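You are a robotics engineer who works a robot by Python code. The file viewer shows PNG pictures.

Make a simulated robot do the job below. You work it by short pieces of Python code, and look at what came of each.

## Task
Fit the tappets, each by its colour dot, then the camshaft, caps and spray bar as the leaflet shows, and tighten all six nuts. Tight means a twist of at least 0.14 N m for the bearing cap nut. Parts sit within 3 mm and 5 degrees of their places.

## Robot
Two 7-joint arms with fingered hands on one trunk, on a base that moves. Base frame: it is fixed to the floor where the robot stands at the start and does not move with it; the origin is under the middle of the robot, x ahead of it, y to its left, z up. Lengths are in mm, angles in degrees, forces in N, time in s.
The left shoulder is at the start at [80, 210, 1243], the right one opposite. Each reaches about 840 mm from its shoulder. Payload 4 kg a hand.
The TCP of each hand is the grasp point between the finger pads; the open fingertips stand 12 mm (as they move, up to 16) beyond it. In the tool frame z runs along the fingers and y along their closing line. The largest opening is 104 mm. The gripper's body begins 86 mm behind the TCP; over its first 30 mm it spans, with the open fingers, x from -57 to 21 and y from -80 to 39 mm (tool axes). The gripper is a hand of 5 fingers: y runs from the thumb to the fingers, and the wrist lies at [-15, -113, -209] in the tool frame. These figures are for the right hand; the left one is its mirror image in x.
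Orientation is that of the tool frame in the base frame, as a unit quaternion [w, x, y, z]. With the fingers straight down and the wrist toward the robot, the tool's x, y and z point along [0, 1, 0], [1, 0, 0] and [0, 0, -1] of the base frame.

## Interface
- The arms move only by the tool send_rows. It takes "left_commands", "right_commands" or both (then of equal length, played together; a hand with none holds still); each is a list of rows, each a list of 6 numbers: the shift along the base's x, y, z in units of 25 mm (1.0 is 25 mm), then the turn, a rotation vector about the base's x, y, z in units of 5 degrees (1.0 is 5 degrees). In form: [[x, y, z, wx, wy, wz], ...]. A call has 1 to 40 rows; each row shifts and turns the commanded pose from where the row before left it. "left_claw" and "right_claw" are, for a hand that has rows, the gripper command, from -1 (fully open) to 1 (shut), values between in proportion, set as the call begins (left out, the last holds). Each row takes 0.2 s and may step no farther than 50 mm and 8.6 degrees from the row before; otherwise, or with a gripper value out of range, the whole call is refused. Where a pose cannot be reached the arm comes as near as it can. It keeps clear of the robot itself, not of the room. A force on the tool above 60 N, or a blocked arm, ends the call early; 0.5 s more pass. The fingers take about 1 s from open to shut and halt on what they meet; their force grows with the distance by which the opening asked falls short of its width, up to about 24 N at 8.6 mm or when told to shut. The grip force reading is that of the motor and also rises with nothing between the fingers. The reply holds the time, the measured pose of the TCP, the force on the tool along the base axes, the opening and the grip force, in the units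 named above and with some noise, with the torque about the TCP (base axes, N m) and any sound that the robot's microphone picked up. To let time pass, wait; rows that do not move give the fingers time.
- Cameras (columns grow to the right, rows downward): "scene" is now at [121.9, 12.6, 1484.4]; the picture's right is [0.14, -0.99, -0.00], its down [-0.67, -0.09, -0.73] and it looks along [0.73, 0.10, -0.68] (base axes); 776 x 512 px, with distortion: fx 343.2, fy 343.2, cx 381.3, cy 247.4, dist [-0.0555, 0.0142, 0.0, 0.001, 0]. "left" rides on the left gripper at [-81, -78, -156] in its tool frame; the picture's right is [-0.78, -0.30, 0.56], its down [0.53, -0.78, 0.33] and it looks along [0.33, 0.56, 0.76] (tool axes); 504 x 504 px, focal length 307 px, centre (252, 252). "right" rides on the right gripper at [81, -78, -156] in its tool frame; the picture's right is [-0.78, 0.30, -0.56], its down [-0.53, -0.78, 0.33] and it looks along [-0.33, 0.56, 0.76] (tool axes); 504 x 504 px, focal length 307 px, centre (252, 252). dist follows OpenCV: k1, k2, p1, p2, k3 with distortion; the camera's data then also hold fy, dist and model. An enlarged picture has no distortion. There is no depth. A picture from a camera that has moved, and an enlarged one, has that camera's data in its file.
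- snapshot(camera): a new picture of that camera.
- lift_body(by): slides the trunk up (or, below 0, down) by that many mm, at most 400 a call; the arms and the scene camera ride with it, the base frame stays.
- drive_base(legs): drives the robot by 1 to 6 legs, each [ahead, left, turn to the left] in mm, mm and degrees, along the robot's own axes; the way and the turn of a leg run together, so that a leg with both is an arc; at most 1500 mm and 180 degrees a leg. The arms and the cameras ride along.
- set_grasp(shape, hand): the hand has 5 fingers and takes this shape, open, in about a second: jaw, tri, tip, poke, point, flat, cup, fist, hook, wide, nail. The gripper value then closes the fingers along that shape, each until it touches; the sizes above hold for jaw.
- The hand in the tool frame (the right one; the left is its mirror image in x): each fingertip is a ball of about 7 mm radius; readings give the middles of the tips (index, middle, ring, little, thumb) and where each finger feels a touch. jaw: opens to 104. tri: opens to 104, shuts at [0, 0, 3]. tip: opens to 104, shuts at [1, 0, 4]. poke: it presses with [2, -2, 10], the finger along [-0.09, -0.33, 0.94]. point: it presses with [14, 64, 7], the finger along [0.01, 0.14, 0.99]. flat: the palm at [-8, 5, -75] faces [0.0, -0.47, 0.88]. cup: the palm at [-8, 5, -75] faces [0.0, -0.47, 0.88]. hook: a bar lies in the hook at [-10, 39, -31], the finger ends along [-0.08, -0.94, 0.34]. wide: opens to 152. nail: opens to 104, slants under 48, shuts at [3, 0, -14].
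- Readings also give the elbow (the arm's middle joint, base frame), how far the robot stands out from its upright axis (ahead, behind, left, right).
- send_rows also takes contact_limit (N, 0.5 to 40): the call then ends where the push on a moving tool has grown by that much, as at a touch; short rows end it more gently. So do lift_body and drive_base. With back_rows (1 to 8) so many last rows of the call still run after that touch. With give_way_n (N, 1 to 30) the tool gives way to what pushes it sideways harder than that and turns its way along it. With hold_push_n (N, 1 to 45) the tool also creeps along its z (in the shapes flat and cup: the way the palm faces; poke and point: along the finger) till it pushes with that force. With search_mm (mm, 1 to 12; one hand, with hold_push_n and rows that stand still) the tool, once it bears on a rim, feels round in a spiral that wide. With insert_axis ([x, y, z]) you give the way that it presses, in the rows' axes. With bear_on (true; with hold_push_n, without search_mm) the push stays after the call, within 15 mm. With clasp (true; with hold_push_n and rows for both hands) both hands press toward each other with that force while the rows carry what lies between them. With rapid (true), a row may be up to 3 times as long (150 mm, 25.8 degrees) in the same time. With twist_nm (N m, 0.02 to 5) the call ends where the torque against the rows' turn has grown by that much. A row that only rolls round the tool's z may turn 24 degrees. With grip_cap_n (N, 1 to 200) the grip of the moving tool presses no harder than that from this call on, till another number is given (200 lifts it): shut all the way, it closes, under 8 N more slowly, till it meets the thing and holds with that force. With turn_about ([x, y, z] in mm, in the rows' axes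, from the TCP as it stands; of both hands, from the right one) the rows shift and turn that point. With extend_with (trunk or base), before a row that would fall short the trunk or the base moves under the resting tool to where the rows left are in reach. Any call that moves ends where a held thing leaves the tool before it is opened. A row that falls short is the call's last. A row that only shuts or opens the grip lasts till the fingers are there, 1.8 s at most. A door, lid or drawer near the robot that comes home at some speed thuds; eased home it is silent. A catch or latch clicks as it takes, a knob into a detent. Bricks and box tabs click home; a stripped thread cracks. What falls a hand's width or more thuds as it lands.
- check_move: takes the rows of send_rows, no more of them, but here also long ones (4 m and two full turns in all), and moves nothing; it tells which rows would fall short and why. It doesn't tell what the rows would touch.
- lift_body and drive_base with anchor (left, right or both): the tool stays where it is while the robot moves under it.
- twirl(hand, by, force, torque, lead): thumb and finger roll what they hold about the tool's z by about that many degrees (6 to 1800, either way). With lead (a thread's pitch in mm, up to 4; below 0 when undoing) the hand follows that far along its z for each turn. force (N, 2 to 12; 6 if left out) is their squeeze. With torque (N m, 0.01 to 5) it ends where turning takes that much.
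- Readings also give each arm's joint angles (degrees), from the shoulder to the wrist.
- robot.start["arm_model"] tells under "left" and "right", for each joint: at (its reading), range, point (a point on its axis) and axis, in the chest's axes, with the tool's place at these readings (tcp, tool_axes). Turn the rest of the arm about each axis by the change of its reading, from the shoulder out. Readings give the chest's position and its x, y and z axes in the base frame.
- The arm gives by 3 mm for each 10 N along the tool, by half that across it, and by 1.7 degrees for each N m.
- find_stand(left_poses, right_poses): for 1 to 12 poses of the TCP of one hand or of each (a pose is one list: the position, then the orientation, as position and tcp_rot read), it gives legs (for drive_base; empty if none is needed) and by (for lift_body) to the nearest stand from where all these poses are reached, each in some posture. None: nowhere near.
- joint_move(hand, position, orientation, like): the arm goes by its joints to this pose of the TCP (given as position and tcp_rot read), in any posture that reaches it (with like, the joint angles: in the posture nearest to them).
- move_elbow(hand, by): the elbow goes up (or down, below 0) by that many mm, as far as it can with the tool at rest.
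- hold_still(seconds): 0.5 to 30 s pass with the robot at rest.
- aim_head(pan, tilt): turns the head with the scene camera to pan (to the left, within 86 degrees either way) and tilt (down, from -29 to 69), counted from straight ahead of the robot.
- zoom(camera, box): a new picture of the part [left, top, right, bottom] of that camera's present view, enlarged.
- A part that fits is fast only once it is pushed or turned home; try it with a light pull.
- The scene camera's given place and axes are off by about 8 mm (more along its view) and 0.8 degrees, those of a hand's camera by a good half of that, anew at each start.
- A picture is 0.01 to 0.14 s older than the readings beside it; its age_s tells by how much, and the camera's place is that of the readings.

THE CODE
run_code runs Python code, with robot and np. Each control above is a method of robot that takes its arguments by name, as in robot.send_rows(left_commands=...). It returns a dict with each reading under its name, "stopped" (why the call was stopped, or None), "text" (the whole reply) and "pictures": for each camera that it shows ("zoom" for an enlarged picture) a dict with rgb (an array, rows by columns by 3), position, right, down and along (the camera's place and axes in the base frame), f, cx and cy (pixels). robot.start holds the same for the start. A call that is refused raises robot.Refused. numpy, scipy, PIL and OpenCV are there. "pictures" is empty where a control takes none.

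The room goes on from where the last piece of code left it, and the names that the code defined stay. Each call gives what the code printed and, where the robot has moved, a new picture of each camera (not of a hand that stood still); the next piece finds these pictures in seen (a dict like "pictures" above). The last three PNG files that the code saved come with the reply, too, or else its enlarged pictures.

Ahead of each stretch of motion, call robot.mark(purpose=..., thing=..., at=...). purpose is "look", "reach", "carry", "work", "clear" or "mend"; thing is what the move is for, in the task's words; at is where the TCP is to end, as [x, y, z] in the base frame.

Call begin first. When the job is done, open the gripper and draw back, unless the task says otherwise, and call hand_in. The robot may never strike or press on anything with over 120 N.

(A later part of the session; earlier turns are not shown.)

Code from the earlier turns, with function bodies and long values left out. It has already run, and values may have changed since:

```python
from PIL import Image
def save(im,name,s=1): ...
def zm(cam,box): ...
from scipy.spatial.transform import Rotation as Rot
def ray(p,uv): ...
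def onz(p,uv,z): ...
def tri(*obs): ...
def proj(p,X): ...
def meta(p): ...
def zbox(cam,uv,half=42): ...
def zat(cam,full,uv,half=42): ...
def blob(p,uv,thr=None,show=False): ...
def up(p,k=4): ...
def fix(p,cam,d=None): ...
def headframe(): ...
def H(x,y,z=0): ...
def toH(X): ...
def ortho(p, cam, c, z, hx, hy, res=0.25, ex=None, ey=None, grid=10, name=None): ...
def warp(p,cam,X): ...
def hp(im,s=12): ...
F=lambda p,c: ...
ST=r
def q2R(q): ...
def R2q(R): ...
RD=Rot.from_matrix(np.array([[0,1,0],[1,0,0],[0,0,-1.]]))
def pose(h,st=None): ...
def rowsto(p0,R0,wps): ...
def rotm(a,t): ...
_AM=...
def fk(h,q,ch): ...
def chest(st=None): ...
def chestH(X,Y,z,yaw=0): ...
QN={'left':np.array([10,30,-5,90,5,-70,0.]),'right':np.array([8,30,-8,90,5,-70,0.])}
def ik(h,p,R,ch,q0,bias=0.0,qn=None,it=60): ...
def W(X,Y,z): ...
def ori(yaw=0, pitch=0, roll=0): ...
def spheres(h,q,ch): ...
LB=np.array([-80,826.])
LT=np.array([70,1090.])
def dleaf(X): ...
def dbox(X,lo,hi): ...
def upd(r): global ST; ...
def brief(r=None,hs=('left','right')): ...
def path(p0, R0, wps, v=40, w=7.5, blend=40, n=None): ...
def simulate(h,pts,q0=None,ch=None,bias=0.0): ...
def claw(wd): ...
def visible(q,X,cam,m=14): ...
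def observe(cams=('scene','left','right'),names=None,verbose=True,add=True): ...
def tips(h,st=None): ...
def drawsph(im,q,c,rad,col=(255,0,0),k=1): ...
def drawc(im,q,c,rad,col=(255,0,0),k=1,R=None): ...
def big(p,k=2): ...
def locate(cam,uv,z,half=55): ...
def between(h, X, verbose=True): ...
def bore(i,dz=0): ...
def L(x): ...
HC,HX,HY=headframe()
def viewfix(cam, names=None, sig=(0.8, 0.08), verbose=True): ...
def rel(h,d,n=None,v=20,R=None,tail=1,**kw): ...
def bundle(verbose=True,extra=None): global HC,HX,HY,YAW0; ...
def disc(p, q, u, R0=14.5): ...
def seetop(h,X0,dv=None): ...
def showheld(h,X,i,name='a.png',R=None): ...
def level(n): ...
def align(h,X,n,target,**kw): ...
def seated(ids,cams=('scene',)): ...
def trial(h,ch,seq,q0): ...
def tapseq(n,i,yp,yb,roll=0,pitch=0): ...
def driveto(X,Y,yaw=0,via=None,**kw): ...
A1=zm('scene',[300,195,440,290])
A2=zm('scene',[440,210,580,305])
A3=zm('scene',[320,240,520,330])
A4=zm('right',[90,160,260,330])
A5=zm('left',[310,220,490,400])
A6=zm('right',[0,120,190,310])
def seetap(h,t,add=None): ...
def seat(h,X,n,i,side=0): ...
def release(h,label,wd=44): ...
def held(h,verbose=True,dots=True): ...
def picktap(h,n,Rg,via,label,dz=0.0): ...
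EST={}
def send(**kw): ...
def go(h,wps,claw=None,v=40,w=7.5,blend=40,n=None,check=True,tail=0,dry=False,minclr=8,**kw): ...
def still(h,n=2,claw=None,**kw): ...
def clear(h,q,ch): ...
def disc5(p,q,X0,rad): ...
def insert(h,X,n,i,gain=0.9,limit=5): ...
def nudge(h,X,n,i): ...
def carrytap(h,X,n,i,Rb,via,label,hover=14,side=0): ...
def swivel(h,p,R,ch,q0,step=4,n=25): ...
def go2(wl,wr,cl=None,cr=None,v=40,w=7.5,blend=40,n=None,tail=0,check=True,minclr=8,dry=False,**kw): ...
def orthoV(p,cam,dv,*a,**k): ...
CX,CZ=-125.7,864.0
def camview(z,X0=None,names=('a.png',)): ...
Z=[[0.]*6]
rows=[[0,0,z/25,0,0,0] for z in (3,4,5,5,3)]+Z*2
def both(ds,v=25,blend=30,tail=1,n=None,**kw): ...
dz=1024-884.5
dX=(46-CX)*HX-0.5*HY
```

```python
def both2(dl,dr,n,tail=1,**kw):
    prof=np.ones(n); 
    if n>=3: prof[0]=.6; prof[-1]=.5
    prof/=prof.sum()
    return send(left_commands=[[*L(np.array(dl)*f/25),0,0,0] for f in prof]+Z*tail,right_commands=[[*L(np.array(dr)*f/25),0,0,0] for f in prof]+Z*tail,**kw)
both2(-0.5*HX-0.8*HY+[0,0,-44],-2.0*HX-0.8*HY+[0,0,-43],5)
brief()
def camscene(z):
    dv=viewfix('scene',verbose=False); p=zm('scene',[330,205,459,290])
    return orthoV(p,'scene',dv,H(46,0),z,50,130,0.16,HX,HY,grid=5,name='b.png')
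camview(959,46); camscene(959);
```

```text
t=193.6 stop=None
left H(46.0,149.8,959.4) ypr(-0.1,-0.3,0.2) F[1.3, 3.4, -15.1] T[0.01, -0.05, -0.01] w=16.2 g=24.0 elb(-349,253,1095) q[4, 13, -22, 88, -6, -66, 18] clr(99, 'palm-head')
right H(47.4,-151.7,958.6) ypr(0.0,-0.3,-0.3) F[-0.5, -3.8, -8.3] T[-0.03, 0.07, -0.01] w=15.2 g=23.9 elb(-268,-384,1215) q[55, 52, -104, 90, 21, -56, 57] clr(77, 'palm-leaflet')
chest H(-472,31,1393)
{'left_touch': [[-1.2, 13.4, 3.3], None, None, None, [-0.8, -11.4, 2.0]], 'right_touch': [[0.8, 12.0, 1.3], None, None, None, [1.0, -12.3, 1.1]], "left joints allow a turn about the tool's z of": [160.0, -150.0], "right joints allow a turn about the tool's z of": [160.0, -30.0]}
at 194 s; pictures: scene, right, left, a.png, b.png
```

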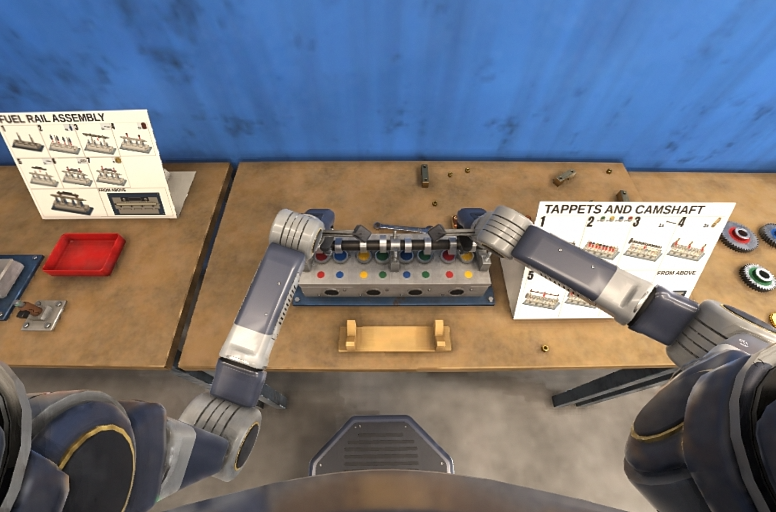

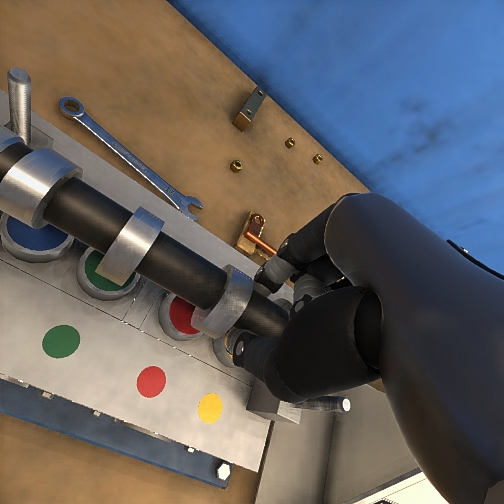

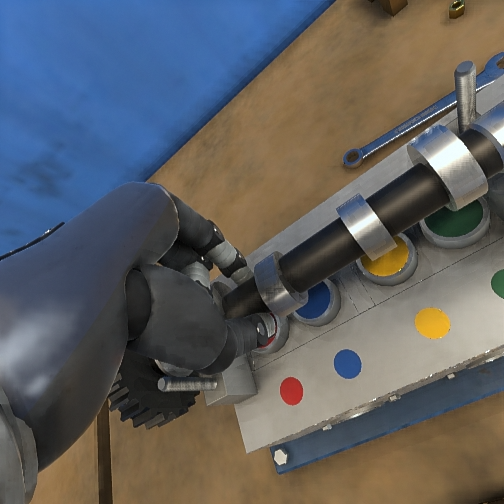

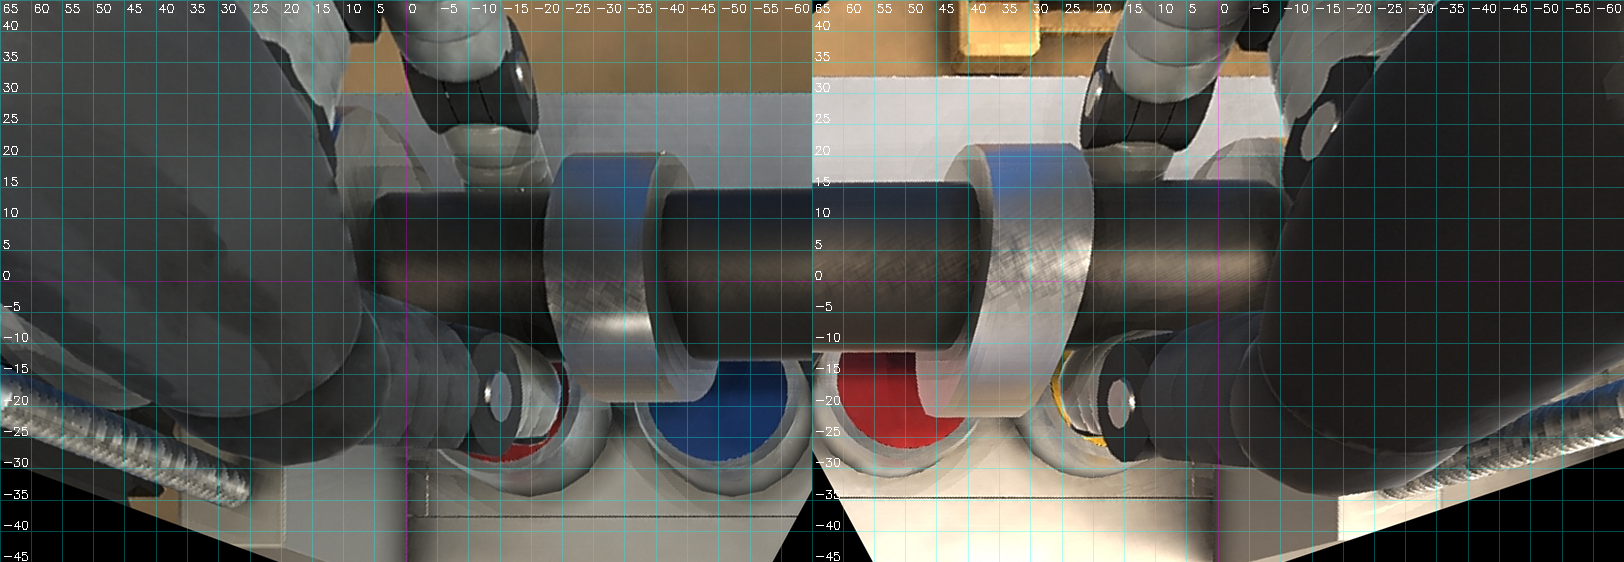

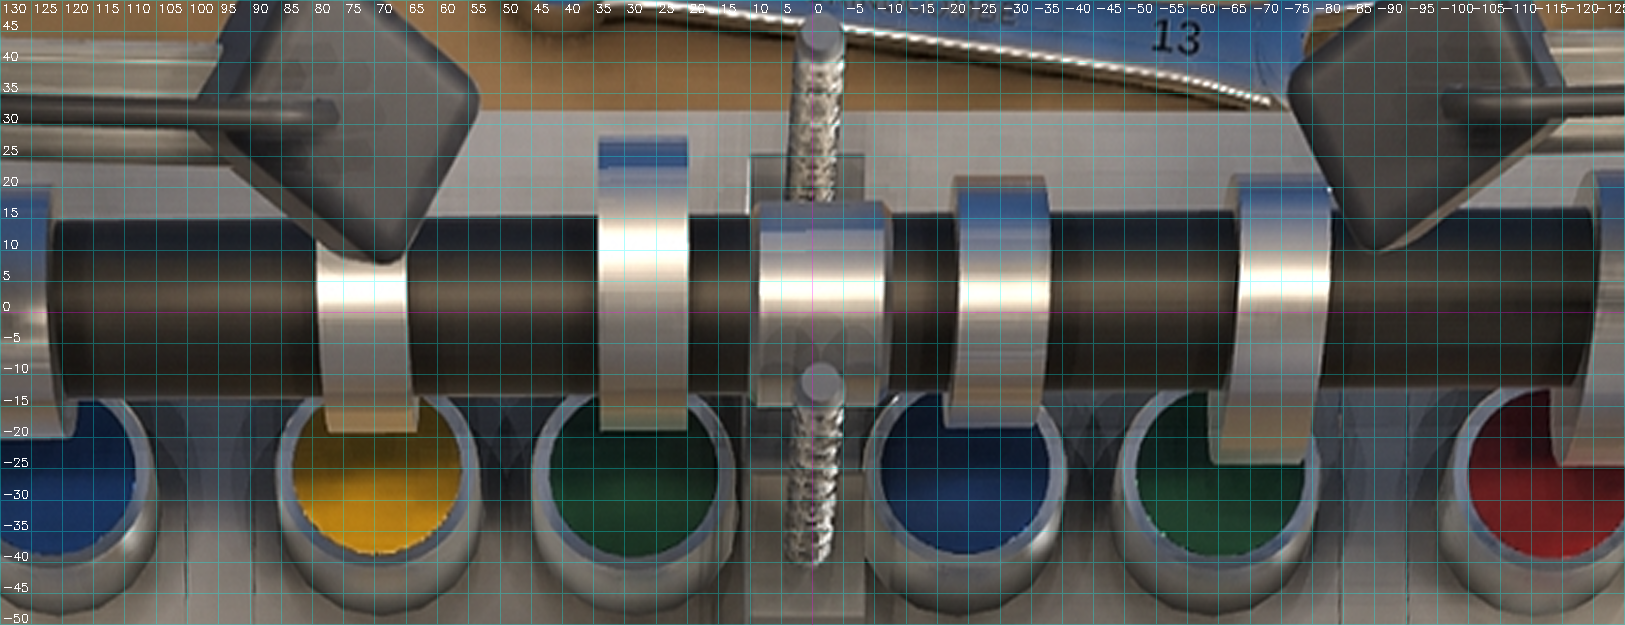

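```python
d=-1.3*HX+0.8*HY
rows=[[*L(d/25),0,0,0]]+[[0,0,-2.5/25,0,0,0]]*8
send(left_commands=rows,right_commands=rows,contact_limit=6); brief()
camscene(941);
```

```text
t=195.8 stop=None
left H(43.8,151.0,942.4) ypr(-0.3,-0.2,0.2) F[0.7, 2.3, -10.5] T[0.04, 0.02, 0.01] w=16.3 g=24.3 elb(-354,251,1095) q[4, 12, -22, 86, -7, -62, 19] clr(82, 'palm-head')
right H(45.7,-150.0,938.7) ypr(0.0,0.0,-0.3) F[2.5, -3.3, -7.0] T[-0.06, 0.04, 0.04] w=15.3 g=24.2 elb(-271,-379,1205) q[55, 51, -106, 88, 18, -53, 58] clr(78, 'palm-head')
chest H(-472,31,1392)
{'left_touch': [[-1.7, 14.2, 3.7], None, None, None, [-1.7, -10.8, 1.8]], 'right_touch': [[0.9, 10.6, 0.8], None, None, None, [0.7, -11.2, 0.9]], "left joints allow a turn about the tool's z of": [150.0, -140.0], "right joints allow a turn about the tool's z of": [160.0, -30.0]}
at 196 s; pictures: scene, right, left, b.png
```

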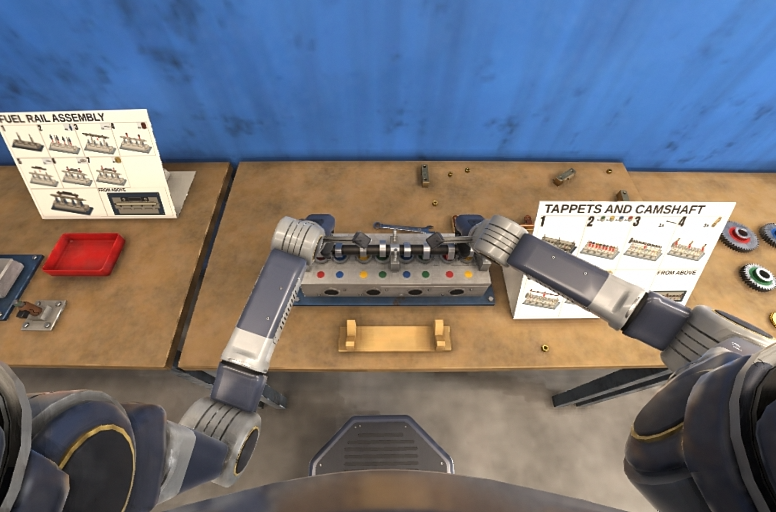

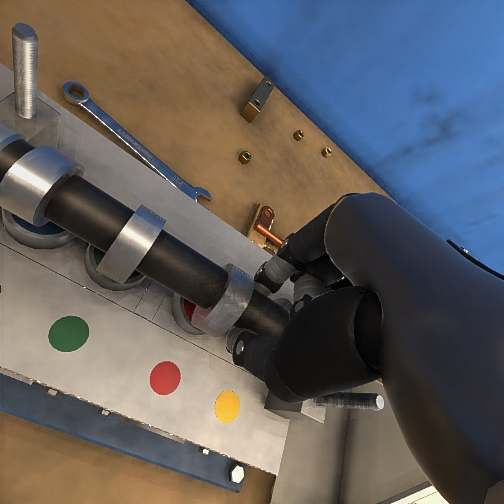

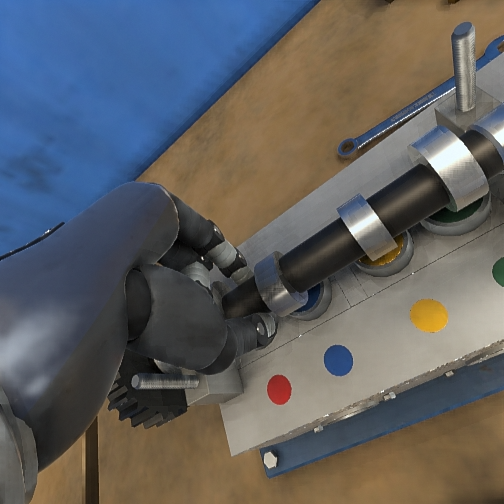

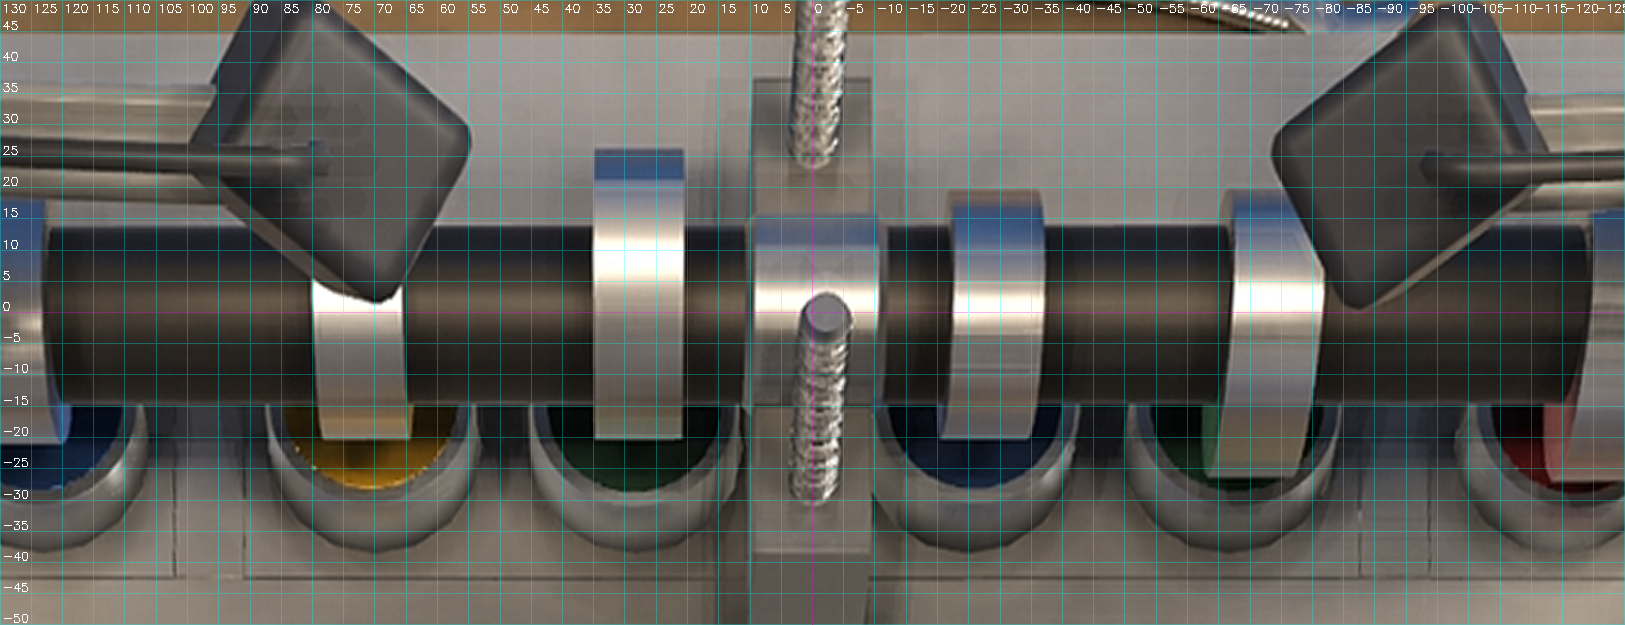

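```python
send(left_commands=[[0,0,-1.4/25,0,0,0]]*2+Z*2,right_commands=[[0,0,-1.0/25,0,0,0]]*2+Z*2); brief()
if ST['left_mean force'][2]>-7:
    robot.mark(purpose='clear',thing='camshaft',at=L(H(46,-150,130)))
    send(left_commands=Z,right_commands=Z,left_claw=claw(46),right_claw=claw(46)); EST.clear()
    camscene(941);
```

```text
t=196.7 stop=None
left H(43.5,149.7,940.8) ypr(-0.3,-0.2,0.2) F[0.4, 2.3, -5.2] T[-0.03, -0.05, 0.01] w=16.5 g=23.7 elb(-354,251,1095) q[4, 12, -22, 86, -7, -62, 19] clr(81, 'palm-head')
right H(44.4,-149.9,936.9) ypr(0.2,-0.2,-0.3) F[2.9, -2.0, -5.9] T[-0.03, 0.04, 0.04] w=15.3 g=23.8 elb(-272,-381,1204) q[55, 50, -106, 88, 18, -53, 58] clr(76, 'palm-head')
chest H(-472,31,1392)
{'left_mean force': [-0.01, 1.95, -5.66], 'left_touch': [[-1.2, 14.0, 3.2], None, None, None, [-0.7, -9.4, 1.7]], 'right_mean force': [3.33, -2.61, -6.47], 'right_touch': [[1.3, 10.7, 0.7], None, None, None, [0.7, -10.9, 0.3]], "left joints allow a turn about the tool's z of": [150.0, -140.0], "right joints allow a turn about the tool's z of": [160.0, -30.0]}
at 200 s; pictures: scene, right, left, b.png
```

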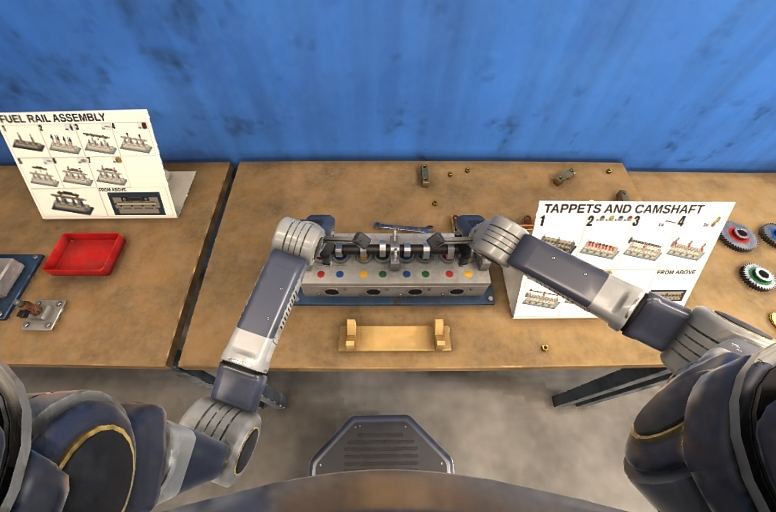

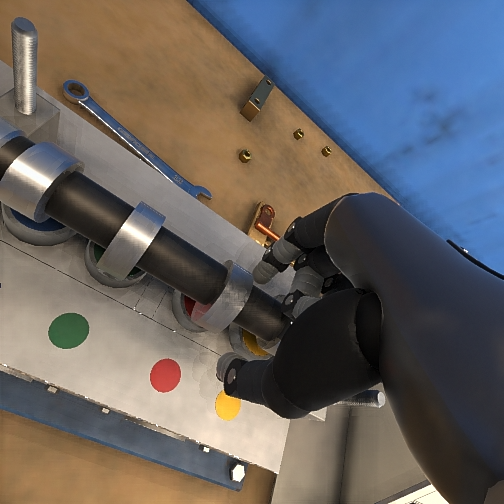

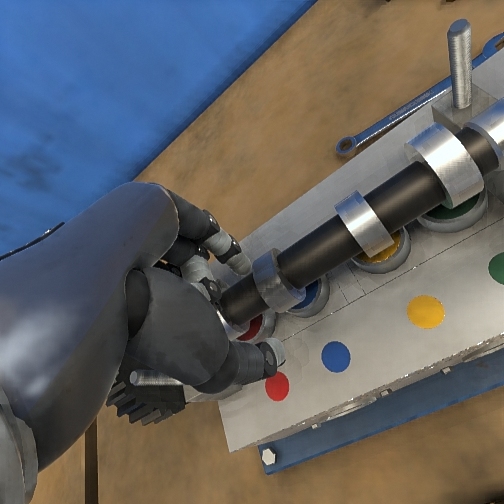

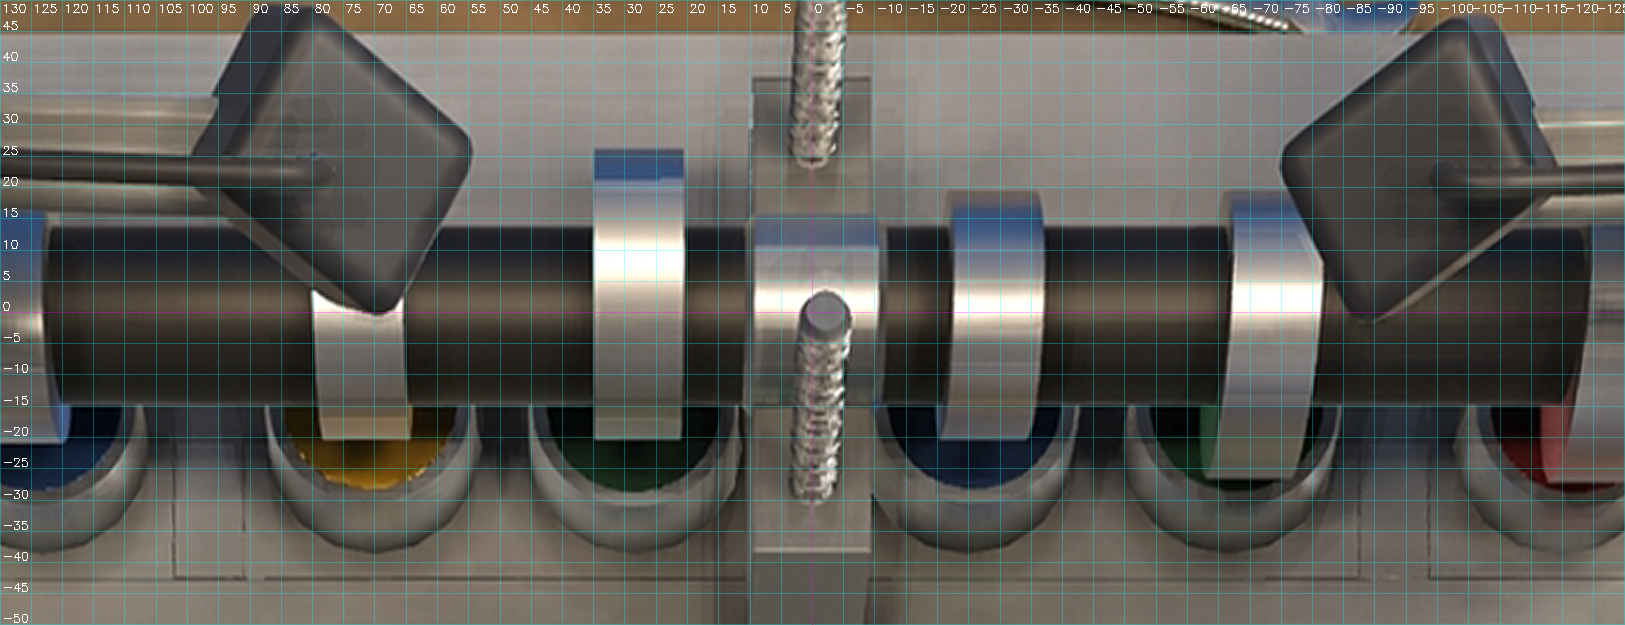

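```python
zc=842
ims=[ortho(A1,'scene',H(386,-104),zc,50,30,0.14,HX,HY,grid=5),ortho(A5,'left',H(386,-104),zc,50,30,0.14,HX,HY,grid=5),ortho(A2,'scene',H(281.4,-703),zc,50,30,0.14,HX,HY,grid=5),ortho(A4,'right',H(281.4,-703),zc,50,30,0.14,HX,HY,grid=5)]
Image.fromarray(np.concatenate(ims,1)).save('a.png')
ims=[ortho(A2,'scene',H(382.8,-548.5),zc,40,50,0.14,HX,HY,grid=5),ortho(A4,'right',H(382.8,-548.5),zc,40,50,0.14,HX,HY,grid=5)]
Image.fromarray(np.concatenate(ims,1)).save('b.png')
zc=835
ims=[np.concatenate([ortho(A3,'scene',H(195,y),zc,35,25,0.14,HX,HY,grid=5) for y in (-181,-389,-489,-597)],1),np.concatenate([ortho(A5,'left',H(195,-181),zc,35,25,0.14,HX,HY,grid=5)]+[ortho(A6,'right',H(195,y),zc,35,25,0.14,HX,HY,grid=5) for y in (-389,-489,-597)],1)]
Image.fromarray(np.concatenate(ims,0)).save('c.png')
```

```text
at 200 s; pictures: a.png, b.png, c.png
```

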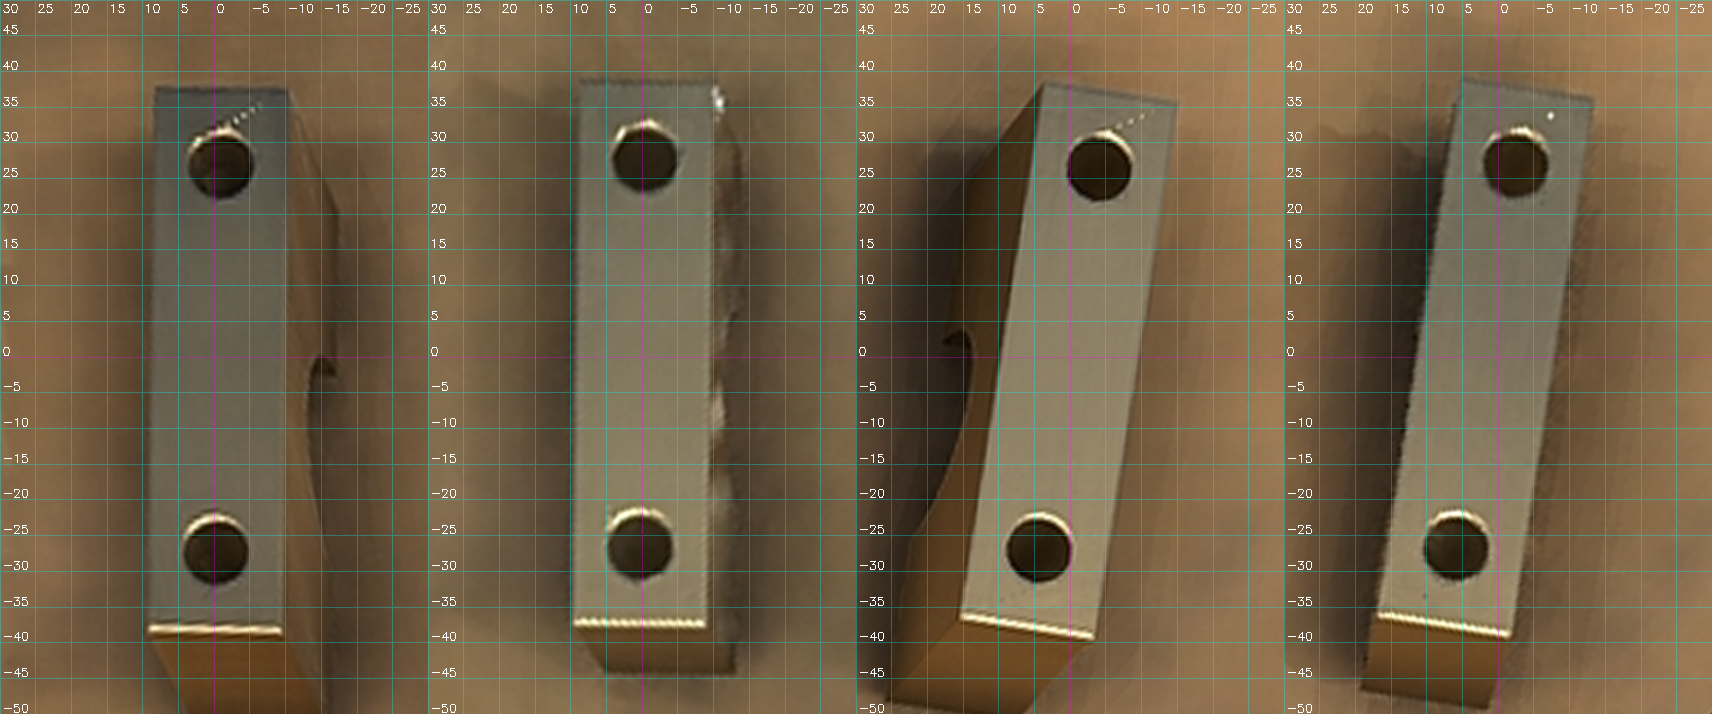

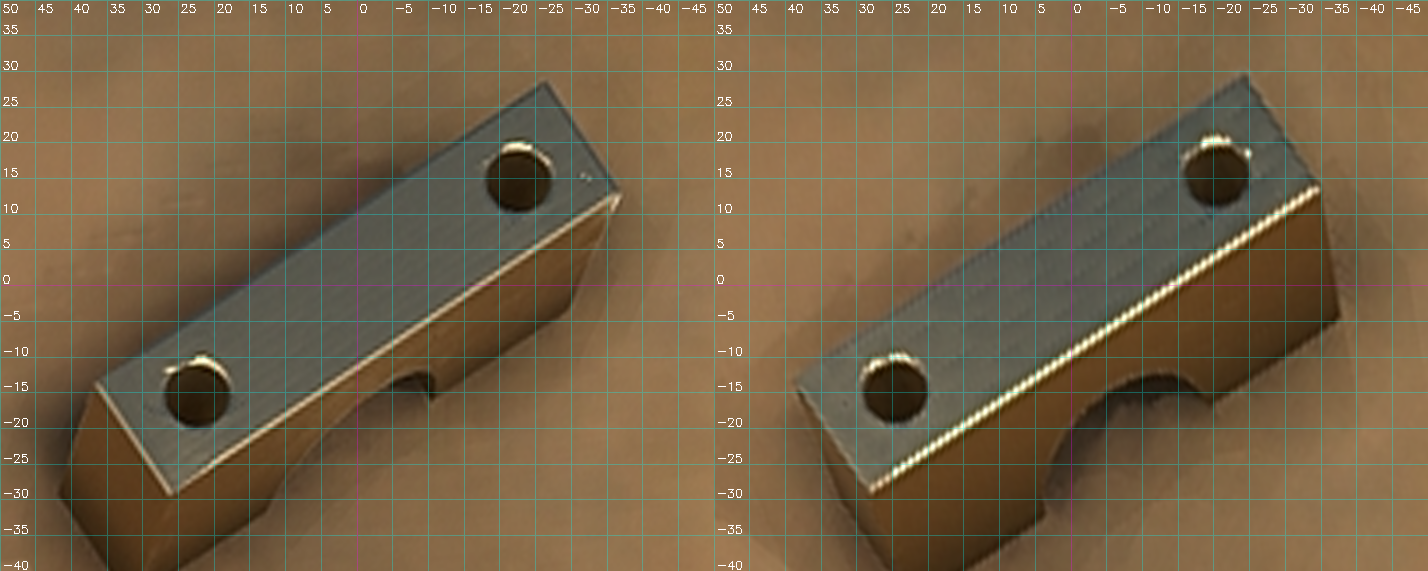

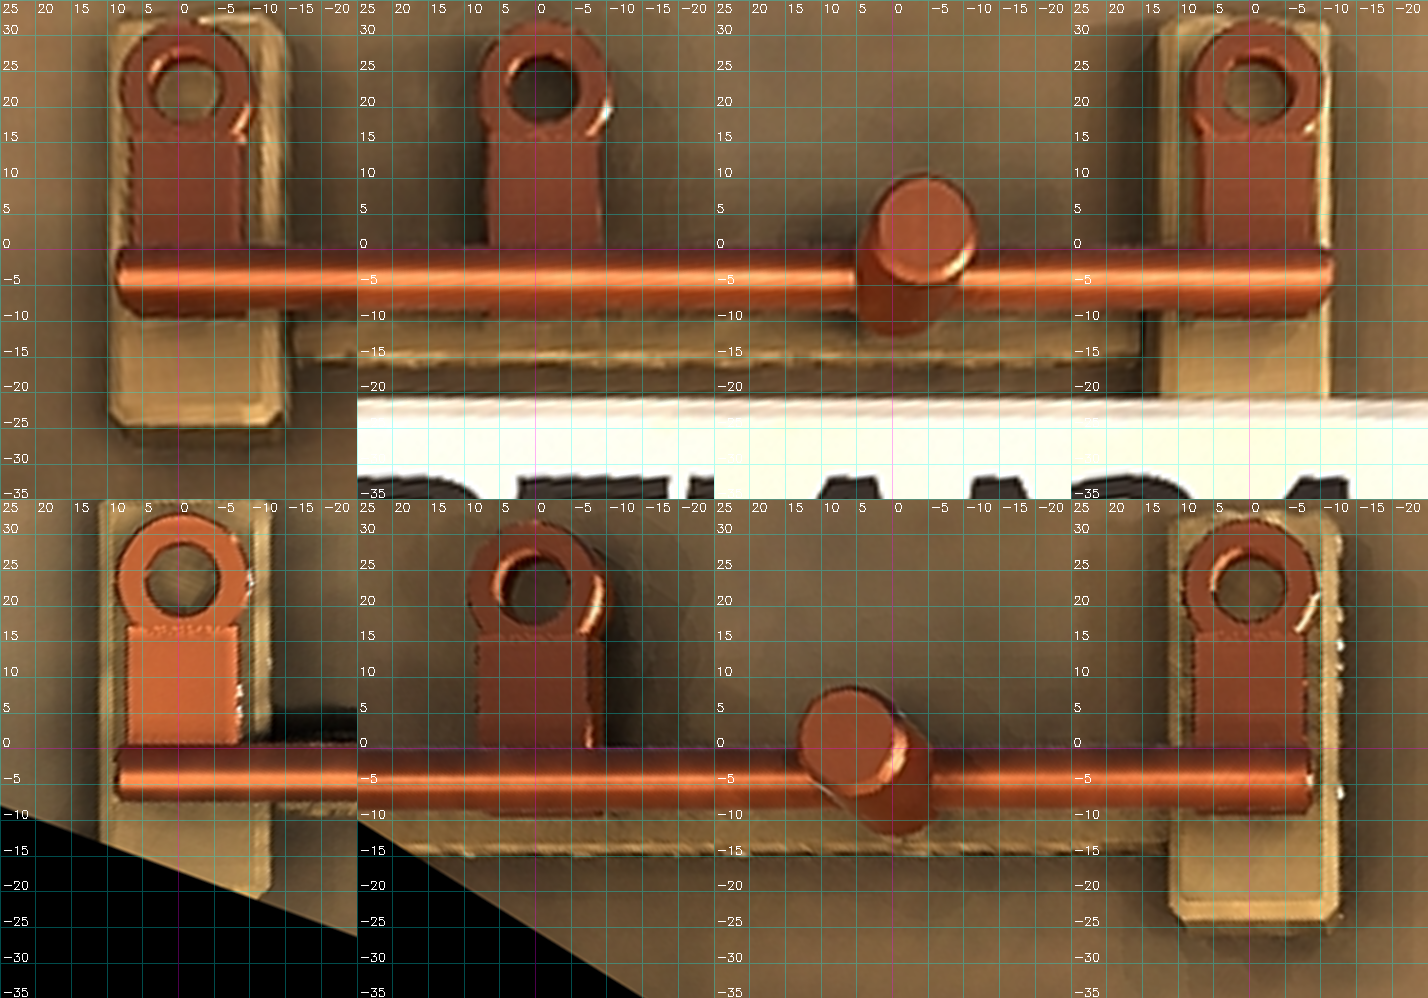

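```python
def dstrut(X):
    x=toH(X); x[2]=X[2]; best=999
    a=np.array([101,821.]); b=np.array([45,1045.])
    for y in (-623,-363):
        p=np.array([x[0],x[2]]); d=b-a; t=np.clip((p-a)@d/(d@d),0,1); nrm=np.array([d[1],-d[0]])/np.linalg.norm(d)
        dd=np.linalg.norm(p-a-t*d) if ((p-a)@nrm>0 or x[2]>1045) else (0 if x[0]>-80+(x[2]-826)*150/264 else 999)
        best=min(best,np.hypot(dd,x[1]-y))
    return best
def clear(h,q,ch):
    best=(999,'')
    for c,r_,n in spheres(h,q,ch):
        xh=toH(c); L_=[(dleaf(c),'leaflet'),(476-xh[0],'wall'),(dstrut(c),'strut')]
        if n not in('fing','thumb'):
            L_+=[(c[2]-820 if xh[0]>-250 else 999,'table'),(dbox(c,(-25,-222,800),(115,262,906)),'head'),(dbox(c,(8,-218,800),(84,262,985)),'studs')]
        for d,o in L_:
            if d-r_<best[0]: best=(round(d-r_),n+'-'+o)
    return best
def clearArm(h,q,ch):
    best=999
    for c,r_,n in spheres(h,q,ch):
        if n in('upper','fore','elbow','wrist','w7','cam'): best=min(best,dleaf(c)-r_,dstrut(c)-r_,476-toH(c)[0]-r_,dbox(c,(8,-218,800),(84,262,985))-r_)
    return best
def options(h,p,R,ch):
    out=[]; rng=_AM[h]['rng']
    for j3 in (0,-30,-60,-90,-120):
        q0=QN[h].copy(); q0[2]=j3; q0[1]=30-j3/5
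        sh=fk(h,q0,ch)[2][1]; wr=p+R.apply([0,-113,-209]); d=ch[1].T@(wr-sh); az=np.degrees(np.arctan2(d[1],d[0]))*(1 if h=='left' else -1); q0[0]=np.clip(az-j3/3,-100,100)
        q,e=ik(h,p,R,ch,q0,it=80)
        if e<1 and q[3]>18: out.append((round(clearArm(h,q,ch)),round(float(np.minimum(q-rng[:,0],rng[:,1]-q).min())),q.round().astype(int).tolist()))
    return out
POSES=[('left','C1',W(386,-104,838),ori(-1)),('left','C3',W(383,-548,838),ori(-56)),('left','tL',W(46,208,1015),ori(0)),('left','tM',W(46,0,1015),ori(0)),
('left','bar',W(191,-362,834),ori(0,-25)),('left','barP',W(46,27,1000),ori(0,-25)),('right','C2',W(281,-703,838),ori(-9)),('right','C3r',W(383,-548,838),ori(-56)),('right','tR',W(46,-208,1015),ori(0)),('right','N6',W(416,-710,826),ori(15))]
for st in [(-215,-420,1330),(-215,-420,1290),(-215,-350,1350)]:
    ch=chestH(*st); print(st)
    for h,nm,p,R in POSES:
        o=options(h,p,R,ch); print('  ',nm,[(a,b,c[2],c[3],c[5]) for a,b,c in o])
```

```text
(-215, -420, 1330)
   C1 [(14, 54, -3, 56, -49), (22, 54, -28, 56, -47), (34, 54, -53, 56, -44), (50, 54, -72, 56, -39), (62, 54, -81, 56, -36)]
   C3 []
   tL [(111, 14, -11, 75, -101), (138, 5, -34, 75, -93), (138, 1, -43, 75, -90), (138, 1, -43, 75, -90)]
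   tM [(90, 6, -7, 122, -109), (103, 2, -34, 122, -108), (104, 1, -35, 122, -108), (138, 1, -145, 122, 7)]
   bar [(-40, 32, 4, 82, -83), (-39, 32, -19, 82, -83), (-26, 32, -44, 82, -83), (-13, 33, -66, 82, -82), (-3, 35, -79, 82, -80)]
   barP [(136, 3, -61, 109, -110), (136, 1, -64, 109, -109)]
   C2 [(-35, 62, 0, 84, -53), (-36, 62, -25, 84, -53), (-37, 46, -56, 84, -52), (-37, 30, -88, 84, -50), (-20, 31, -98, 84, -48)]
   C3r [(-42, 37, 11, 39, -71), (-45, 37, -11, 39, -75), (-42, 37, -31, 39, -77), (-47, 37, -44, 39, -78), (-40, 37, -54, 39, -78)]
   tR [(91, 12, 9, 82, -103), (66, 7, -11, 82, -108), (36, 4, -28, 82, -111), (15, 2, -41, 82, -113), (2, 1, -49, 82, -114)]
   N6 [(-46, 39, -5, 41, -47), (-31, 39, -30, 41, -44), (2, 39, -54, 41, -39), (24, 39, -72, 41, -34), (38, 39, -82, 41, -31)]
(-215, -420, 1290)
   C1 [(-22, 58, -3, 63, -57), (-12, 60, -27, 63, -55), (4, 61, -52, 63, -51), (26, 56, -70, 63, -46), (41, 54, -80, 63, -43)]
   C3 [(-59, 23, -4, 25, -47), (-47, 23, -25, 25, -44), (-22, 23, -45, 25, -41), (-1, 23, -61, 25, -39), (12, 23, -71, 25, -37)]
   tL [(95, 9, -11, 77, -106), (138, 6, -32, 77, -98), (138, 1, -42, 77, -93), (138, 1, -42, 77, -93)]
   tM [(105, 2, -32, 124, -113), (111, 1, -37, 124, -112)]
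   bar [(-43, 25, 4, 88, -90), (-36, 24, -19, 88, -91), (-22, 25, -42, 88, -90), (-8, 26, -63, 88, -89), (-12, 28, -76, 88, -87)]
   barP [(131, 1, -59, 111, -114), (132, 1, -60, 111, -114), (132, 1, -60, 111, -114), (136, 1, -66, 111, -110)]
   C2 [(-43, 55, 0, 90, -60), (-41, 55, -25, 90, -60), (-38, 46, -55, 90, -60), (-30, 30, -85, 90, -58), (-15, 30, -96, 90, -55)]
   C3r [(-41, 37, 11, 48, -78), (-52, 34, -11, 48, -81), (-62, 31, -30, 48, -84), (-56, 30, -43, 48, -85), (-52, 30, -53, 48, -85)]
   tR [(87, 7, 9, 84, -108), (49, 2, -10, 84, -113)]
   N6 [(-44, 47, -5, 49, -54), (-31, 47, -29, 49, -51), (5, 47, -53, 49, -46), (31, 47, -71, 49, -41), (42, 47, -81, 49, -37)]
(-215, -350, 1350)
   C1 [(29, 54, -1, 56, -45), (31, 54, -26, 56, -44), (41, 54, -52, 56, -42), (55, 54, -71, 56, -39), (66, 54, -80, 56, -37)]
   C3 []
   tL [(104, 12, -10, 91, -103), (138, 2, -35, 91, -96), (138, 1, -37, 91, -96), (138, 1, -37, 91, -96)]
   tM [(127, 14, -4, 131, -101), (99, 9, -28, 131, -104), (90, 1, -35, 131, -105)]
   bar [(-28, 36, 6, 71, -79), (-20, 36, -17, 71, -79), (-10, 36, -40, 70, -79), (-1, 37, -58, 70, -78), (8, 39, -70, 70, -76)]
   barP [(125, 1, -65, 119, -113)]
   C2 [(-34, 65, -1, 75, -50), (-36, 59, -28, 75, -49), (-41, 37, -60, 75, -47), (-47, 27, -87, 75, -43), (-41, 27, -97, 75, -39)]
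   C3r [(-32, 40, 10, 42, -65), (-38, 40, -13, 42, -69), (-43, 40, -34, 42, -71), (-32, 40, -48, 42, -72), (-26, 40, -58, 42, -72)]
   tR [(91, 10, 8, 97, -105), (70, 7, -13, 97, -108), (41, 3, -33, 97, -112), (18, 1, -49, 97, -114)]
   N6 [(-23, 21, -5, 23, -43), (-19, 21, -29, 23, -40), (-7, 21, -52, 23, -36), (5, 21, -67, 23, -33), (14, 21, -76, 23, -32)]
at 200 s; pictures: none, as the robot has not moved
```

```python
def dleafV(X):
    x=np.stack([(X-HC)@HX,(X-HC)@HY,X[...,2]],-1); a=x[...,[0,2]]; d=LT-LB; t=np.clip((a-LB)@d/(d@d),0,1)
    dy=np.maximum(np.maximum(x[...,1]+287,-710-x[...,1]),0); return np.hypot(np.linalg.norm(a-LB-t[...,None]*d,axis=-1),dy)
def circle(h,p,R,ch):
    sx=1 if h=='right' else -1; sh=ch[0]+ch[1]@np.array([78.2,-210*sx,-1]); wr=p+R.apply([-15*sx,-113,-209]); d=wr-sh; D=np.linalg.norm(d)
    if D>592 or D<180: return D,None
    u=d/D; dn=np.array([0,0,-1.])+u*u[2]; dn/=np.linalg.norm(dn); out=np.cross(u,dn)*(-sx); out*=np.sign(out@(ch[1]@np.array([0,-sx,0]))+0.3*(out@ch[1][:,0])*0) or 1
    a=np.radians(np.arange(-60,181,15)); E=(sh+wr)/2+np.sqrt(300.6**2-D*D/4)*(np.cos(a)[:,None]*dn+np.sin(a)[:,None]*out)
    t=np.linspace(0,1,9)[None,:,None]
    c=np.minimum((dleafV(E[:,None]+t*(wr-E[:,None]))-48).min(1),(dleafV(sh+t*(E[:,None]-sh))-58).min(1))
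    return D,dict(zip(np.degrees(a).round().astype(int),c.round()))
def summ(h,p,R,ch):
    D,c=circle(h,p,R,ch)
    return '%3.0f:'%D+('   out of reach   ' if c is None else ' '.join('%4.0f'%c[a] for a in (0,45,90,135)))
PS=[POSES[i] for i in (0,1,4,6,7,9)]+[('right','N5',W(283,-605,826),ori(30)),('right','C3a',W(383,-548,838),ori(34))]
print(' '*22,[p[1] for p in PS])
for st in [(-215,-420,1400,0),(-185,-420,1400,0),(-185,-420,1440,0),(-240,-400,1400,25),(-240,-400,1400,45),(-240,-400,1440,45),(-240,-400,1400,-25),(-240,-400,1400,-45),(-240,-400,1360,-45)]:
    ch=chestH(*st); print(st,' | '.join(summ(h,p,R,ch) for h,nm,p,R in PS))
```

```text
['C1', 'C3', 'bar', 'C2', 'C3r', 'N6', 'N5', 'C3a']
(-215, -420, 1400, 0) 554:  86  157  196  208 | 632:   out of reach    | 474: -41   -4   41   57 | 470: -46  -31    8   33 | 591:  25   43   75  101 | 590:  18   29   61   90 | 493: -39  -37   10   51 | 559: -20    4   63  114
(-185, -420, 1400, 0) 532:  77  162  207  219 | 610:   out of reach    | 455: -39    4   47   61 | 451: -45  -30   10   39 | 569:  -3   23   91  132 | 568: -10   19   76  117 | 473: -40  -35   15   58 | 536: -33   -2   71  130
(-185, -420, 1440, 0) 560:  91  158  198  212 | 634:   out of reach    | 484: -38    4   47   60 | 483: -46  -34   10   37 | 594:   out of reach    | 594:   out of reach    | 505: -35  -34   15   57 | 563:   4   27   82  125
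(-240, -400, 1400, 25) 643:   out of reach    | 738:   out of reach    | 571: -33  -17   10   29 | 453: -36  -44  -10   29 | 532: -26    1   96  153 | 569:  -4   11   60  109 | 470: -47  -34   -3   50 | 521: -36  -12   63  132
(-240, -400, 1400, 45) 710:   out of reach    | 793:   out of reach    | 625:   out of reach    | 456: -45   -9   56   58 | 493: -31   -9   98  169 | 566:  -6   12   57  111 | 467: -37  -36  -11   43 | 502: -33  -18   58  135
(-240, -400, 1440, 45) 730:   out of reach    | 812:   out of reach    | 647:   out of reach    | 488: -44    8   54   57 | 522:  -9   25  110  166 | 593:   out of reach    | 498: -36  -33   -2   45 | 531:  -4   11   73  135
(-240, -400, 1400, -25) 523:  48  147  200  219 | 579:  12   43  104  146 | 430: -41    1   49   61 | 557: -45  -42  -17    7 | 685:   out of reach    | 688:   out of reach    | 581: -33  -30  -12    9 | 658:   out of reach   
(-240, -400, 1400, -45) 518:  -7  106  178  210 | 528: -30   24  130  187 | 393: -48  -14   45   61 | 619:   out of reach    | 744:   out of reach    | 755:   out of reach    | 643:   out of reach    | 723:   out of reach   
(-240, -400, 1360, -45) 491: -21  102  173  204 | 502: -51   14  117  182 | 360: -42  -13   45   61 | 597:   out of reach    | 726:   out of reach    | 736:   out of reach    | 622:   out of reach    | 704:   out of reach
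at 200 s; pictures: none, as the robot has not moved
```

```python
bx,by,bh=ST['robot x, y, heading']; fw=np.array([np.cos(np.radians(bh)),np.sin(np.radians(bh)),0]); lf=np.array([-fw[1],fw[0],0]); B0=np.array([bx,by,0])
p0,R0=pose('left'); Rb=Rot.from_euler('z',bh,degrees=True)*Rot.from_euler('y',80,degrees=True)*RD
import re
for lat,z in ((0,830),(0,770),(70,830),(130,830)):
    xs=list(range(200,-130,-10))
    wps=[(p0+[0,0,100],R0),(B0+380*fw+100*lf+[0,0,1000],R0),(B0+300*fw+lat*lf+[0,0,z],Rb)]+[(B0+x*fw+lat*lf+[0,0,z],Rb) for x in xs]
    c=robot.check_move(left_commands=rowsto(p0,R0,wps))['text']; m=re.search(r'\(row (\d+): ([^;]*); short by ([\d.]+)',c)
    print(lat,z,(xs[int(m.group(1))-4]+float(m.group(3)),m.group(2)) if m and int(m.group(1))>3 else c[:200])
def options2(h,p,R,ch):
    o=options(h,p,R,ch)
    if not o: return []
    q=o[len(o)//2][2]; res=[]
    for k,c,el,qq in swivel(h,p,R,ch,q,step=5,n=30):
        rng=_AM[h]['rng']; res.append((round(clearArm(h,qq,ch)),int(np.minimum(qq-rng[:,0],rng[:,1]-qq).min()),int(el[2]),[int(v) for v in qq]))
    return res
ch=chestH(-185,-395,1370,-8)
for h,nm,p,R in POSES+[('right','N5',W(283,-605,826),ori(90)),('right','C2a',W(281,-703,838),ori(81))]:
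    o=options2(h,p,R,ch); g=[x for x in o if x[1]>=8]
    print(nm,max(g,key=lambda x:min(x[0],60)+x[1]*0.2) if g else ('none',o[:1]), 'J3 range with clr>25',[x[3][2] for x in g if x[0]>25][::3])
```

```text
0 830 left hand would fall short: row 3, 29, 30, 31, 32, 33, 34, 35, 36 (row 3: joint 4 at its end (1 is at the shoulder); short by 8.0 mm and 3.0 degrees; no clear posture reaches the last pose from here; 
0 770 left hand would fall short: row 3, 4, 29, 30, 31, 32, 33, 34, 35, 36 (row 3: joint 4 at its end (1 is at the shoulder); short by 32.0 mm and 10.0 degrees; no clear posture reaches the last pose from h
70 830 (-45.0, "the arm would meet the robot's body")
130 830 every row is in reach
left fingertips at the last pose, as now bent (base frame): [[246.0, 907.0, 795.0], [290.0, 913.0, 838.0], [299.0, 930.0, 842.0], [305.0, 941.0, 845.0], [236.0, 906.0, 856.0]]
C1 (97, 39, 1179, [68, 50, -106, 64, 34, -28, 34]) J3 range with clr>25 [-139, -129, -116, -100, -81, -51, -27, -3, 21, 108, 126]
C3 (77, 23, 1241, [-11, 62, -124, 25, 133, -16, -32]) J3 range with clr>25 [-133, -119, -102, -81, -59, 93, 116, 137]
tL (137, 26, 1358, [60, 86, 116, 77, -65, -89, -136]) J3 range with clr>25 [0, 95, 111, 127]
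tM (140, 25, 1100, [9, -25, 71, 122, 57, -90, -54]) J3 range with clr>25 [31, 51, 67, 71, 68]
bar (54, 24, 1214, [31, 57, -123, 84, 41, -58, 88]) J3 range with clr>25 [-136, -123, -111]
barP ('none', []) J3 range with clr>25 []
C2 (42, 8, 1275, [-27, 69, 139, 75, -14, -38, -113]) J3 range with clr>25 [130]
C3r (45, 28, 1206, [-9, 56, -99, 30, 37, -66, 113]) J3 range with clr>25 [-133, -113, -92, 88, 107]
tR (89, 27, 1354, [-48, 85, -115, 83, 59, -88, 132]) J3 range with clr>25 [-137, -121, -105, -90, -16, 7]
N6 (77, 24, 1228, [24, 60, -119, 26, 136, -18, -46]) J3 range with clr>25 [-128, -114, -97, -76, 98, 120]
N5 (63, 34, 1214, [27, 58, -110, 36, 130, -56, -108]) J3 range with clr>25 [-127, -110, -91, 107, 127]
C2a (86, 32, 1222, [38, 59, -110, 34, 131, -60, -111]) J3 range with clr>25 [-128, -110, -90, -63, 100, 120, 139]
at 200 s; pictures: scene
```

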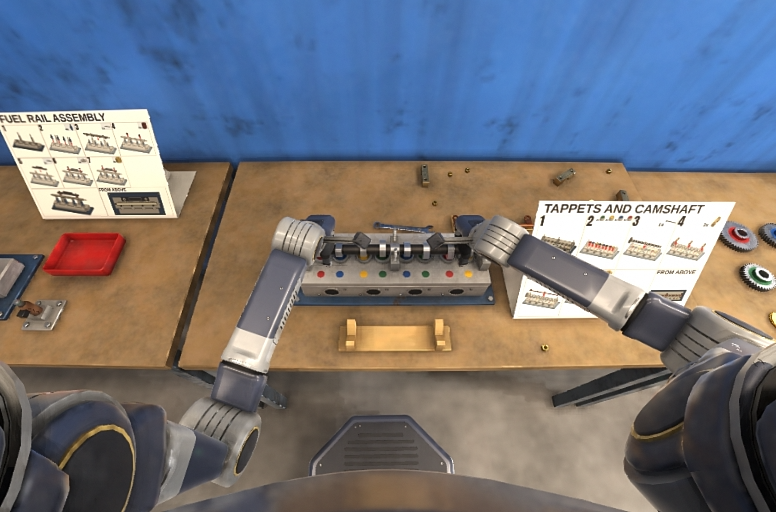

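```python
pl,Rl=pose('left'); pr,Rr=pose('right')
wl=[(pl+[0,0,40],Rl),(pl+[0,0,100],Rl),(W(28,295,1050),ori(0))]
wr=[(pr+[0,0,40],Rr),(pr+[0,0,100],Rr),(W(-20,-200,1120),ori(15)),(W(-40,-319,1145),ori(50))]
go2(wl,wr,blend=25,dry=True); go2(wl,wr,blend=25); brief()
CAMPIC=[zm('scene',[275,210,404,295]),zm('scene',[380,210,509,295])]
save(np.concatenate([CAMPIC[0]['rgb'],CAMPIC[1]['rgb']],1),'a.png')
```

```text
12 every row is in reach {'left': (array([ 21.,  17., -11., 102.,   9., -82.,  -8.]), np.float64(0.1), (13, 'palm-studs', 0)), 'right': (array([ 87.,  80., -88.,  95., 106., -66., -47.]), np.float64(0.2), (16, 'palm-studs', 0))}
t=202.6 stop=None
left H(28.6,295.6,1045.6) ypr(0.1,-0.2,-0.0) F[1.0, -0.3, 0.1] T[-0.03, 0.0, -0.01] w=45.7 g=0.0 elb(-339,269,1096) q[20, 16, -10, 102, 9, -81, -9] clr(113, 'palm-studs')
right H(-40.4,-319.4,1145.2) ypr(49.9,0.2,0.1) F[-0.2, -0.2, 0.7] T[0.0, -0.01, -0.01] w=47.1 g=0.0 elb(-397,-472,1325) q[88, 77, -86, 95, 104, -68, -47] clr(102, 'fing-leaflet')
chest H(-474,30,1392)
{"left joints allow a turn about the tool's z of": [190.0, -200.0], "right joints allow a turn about the tool's z of": [190.0, -140.0]}
at 203 s; pictures: scene, right, left, a.png
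```

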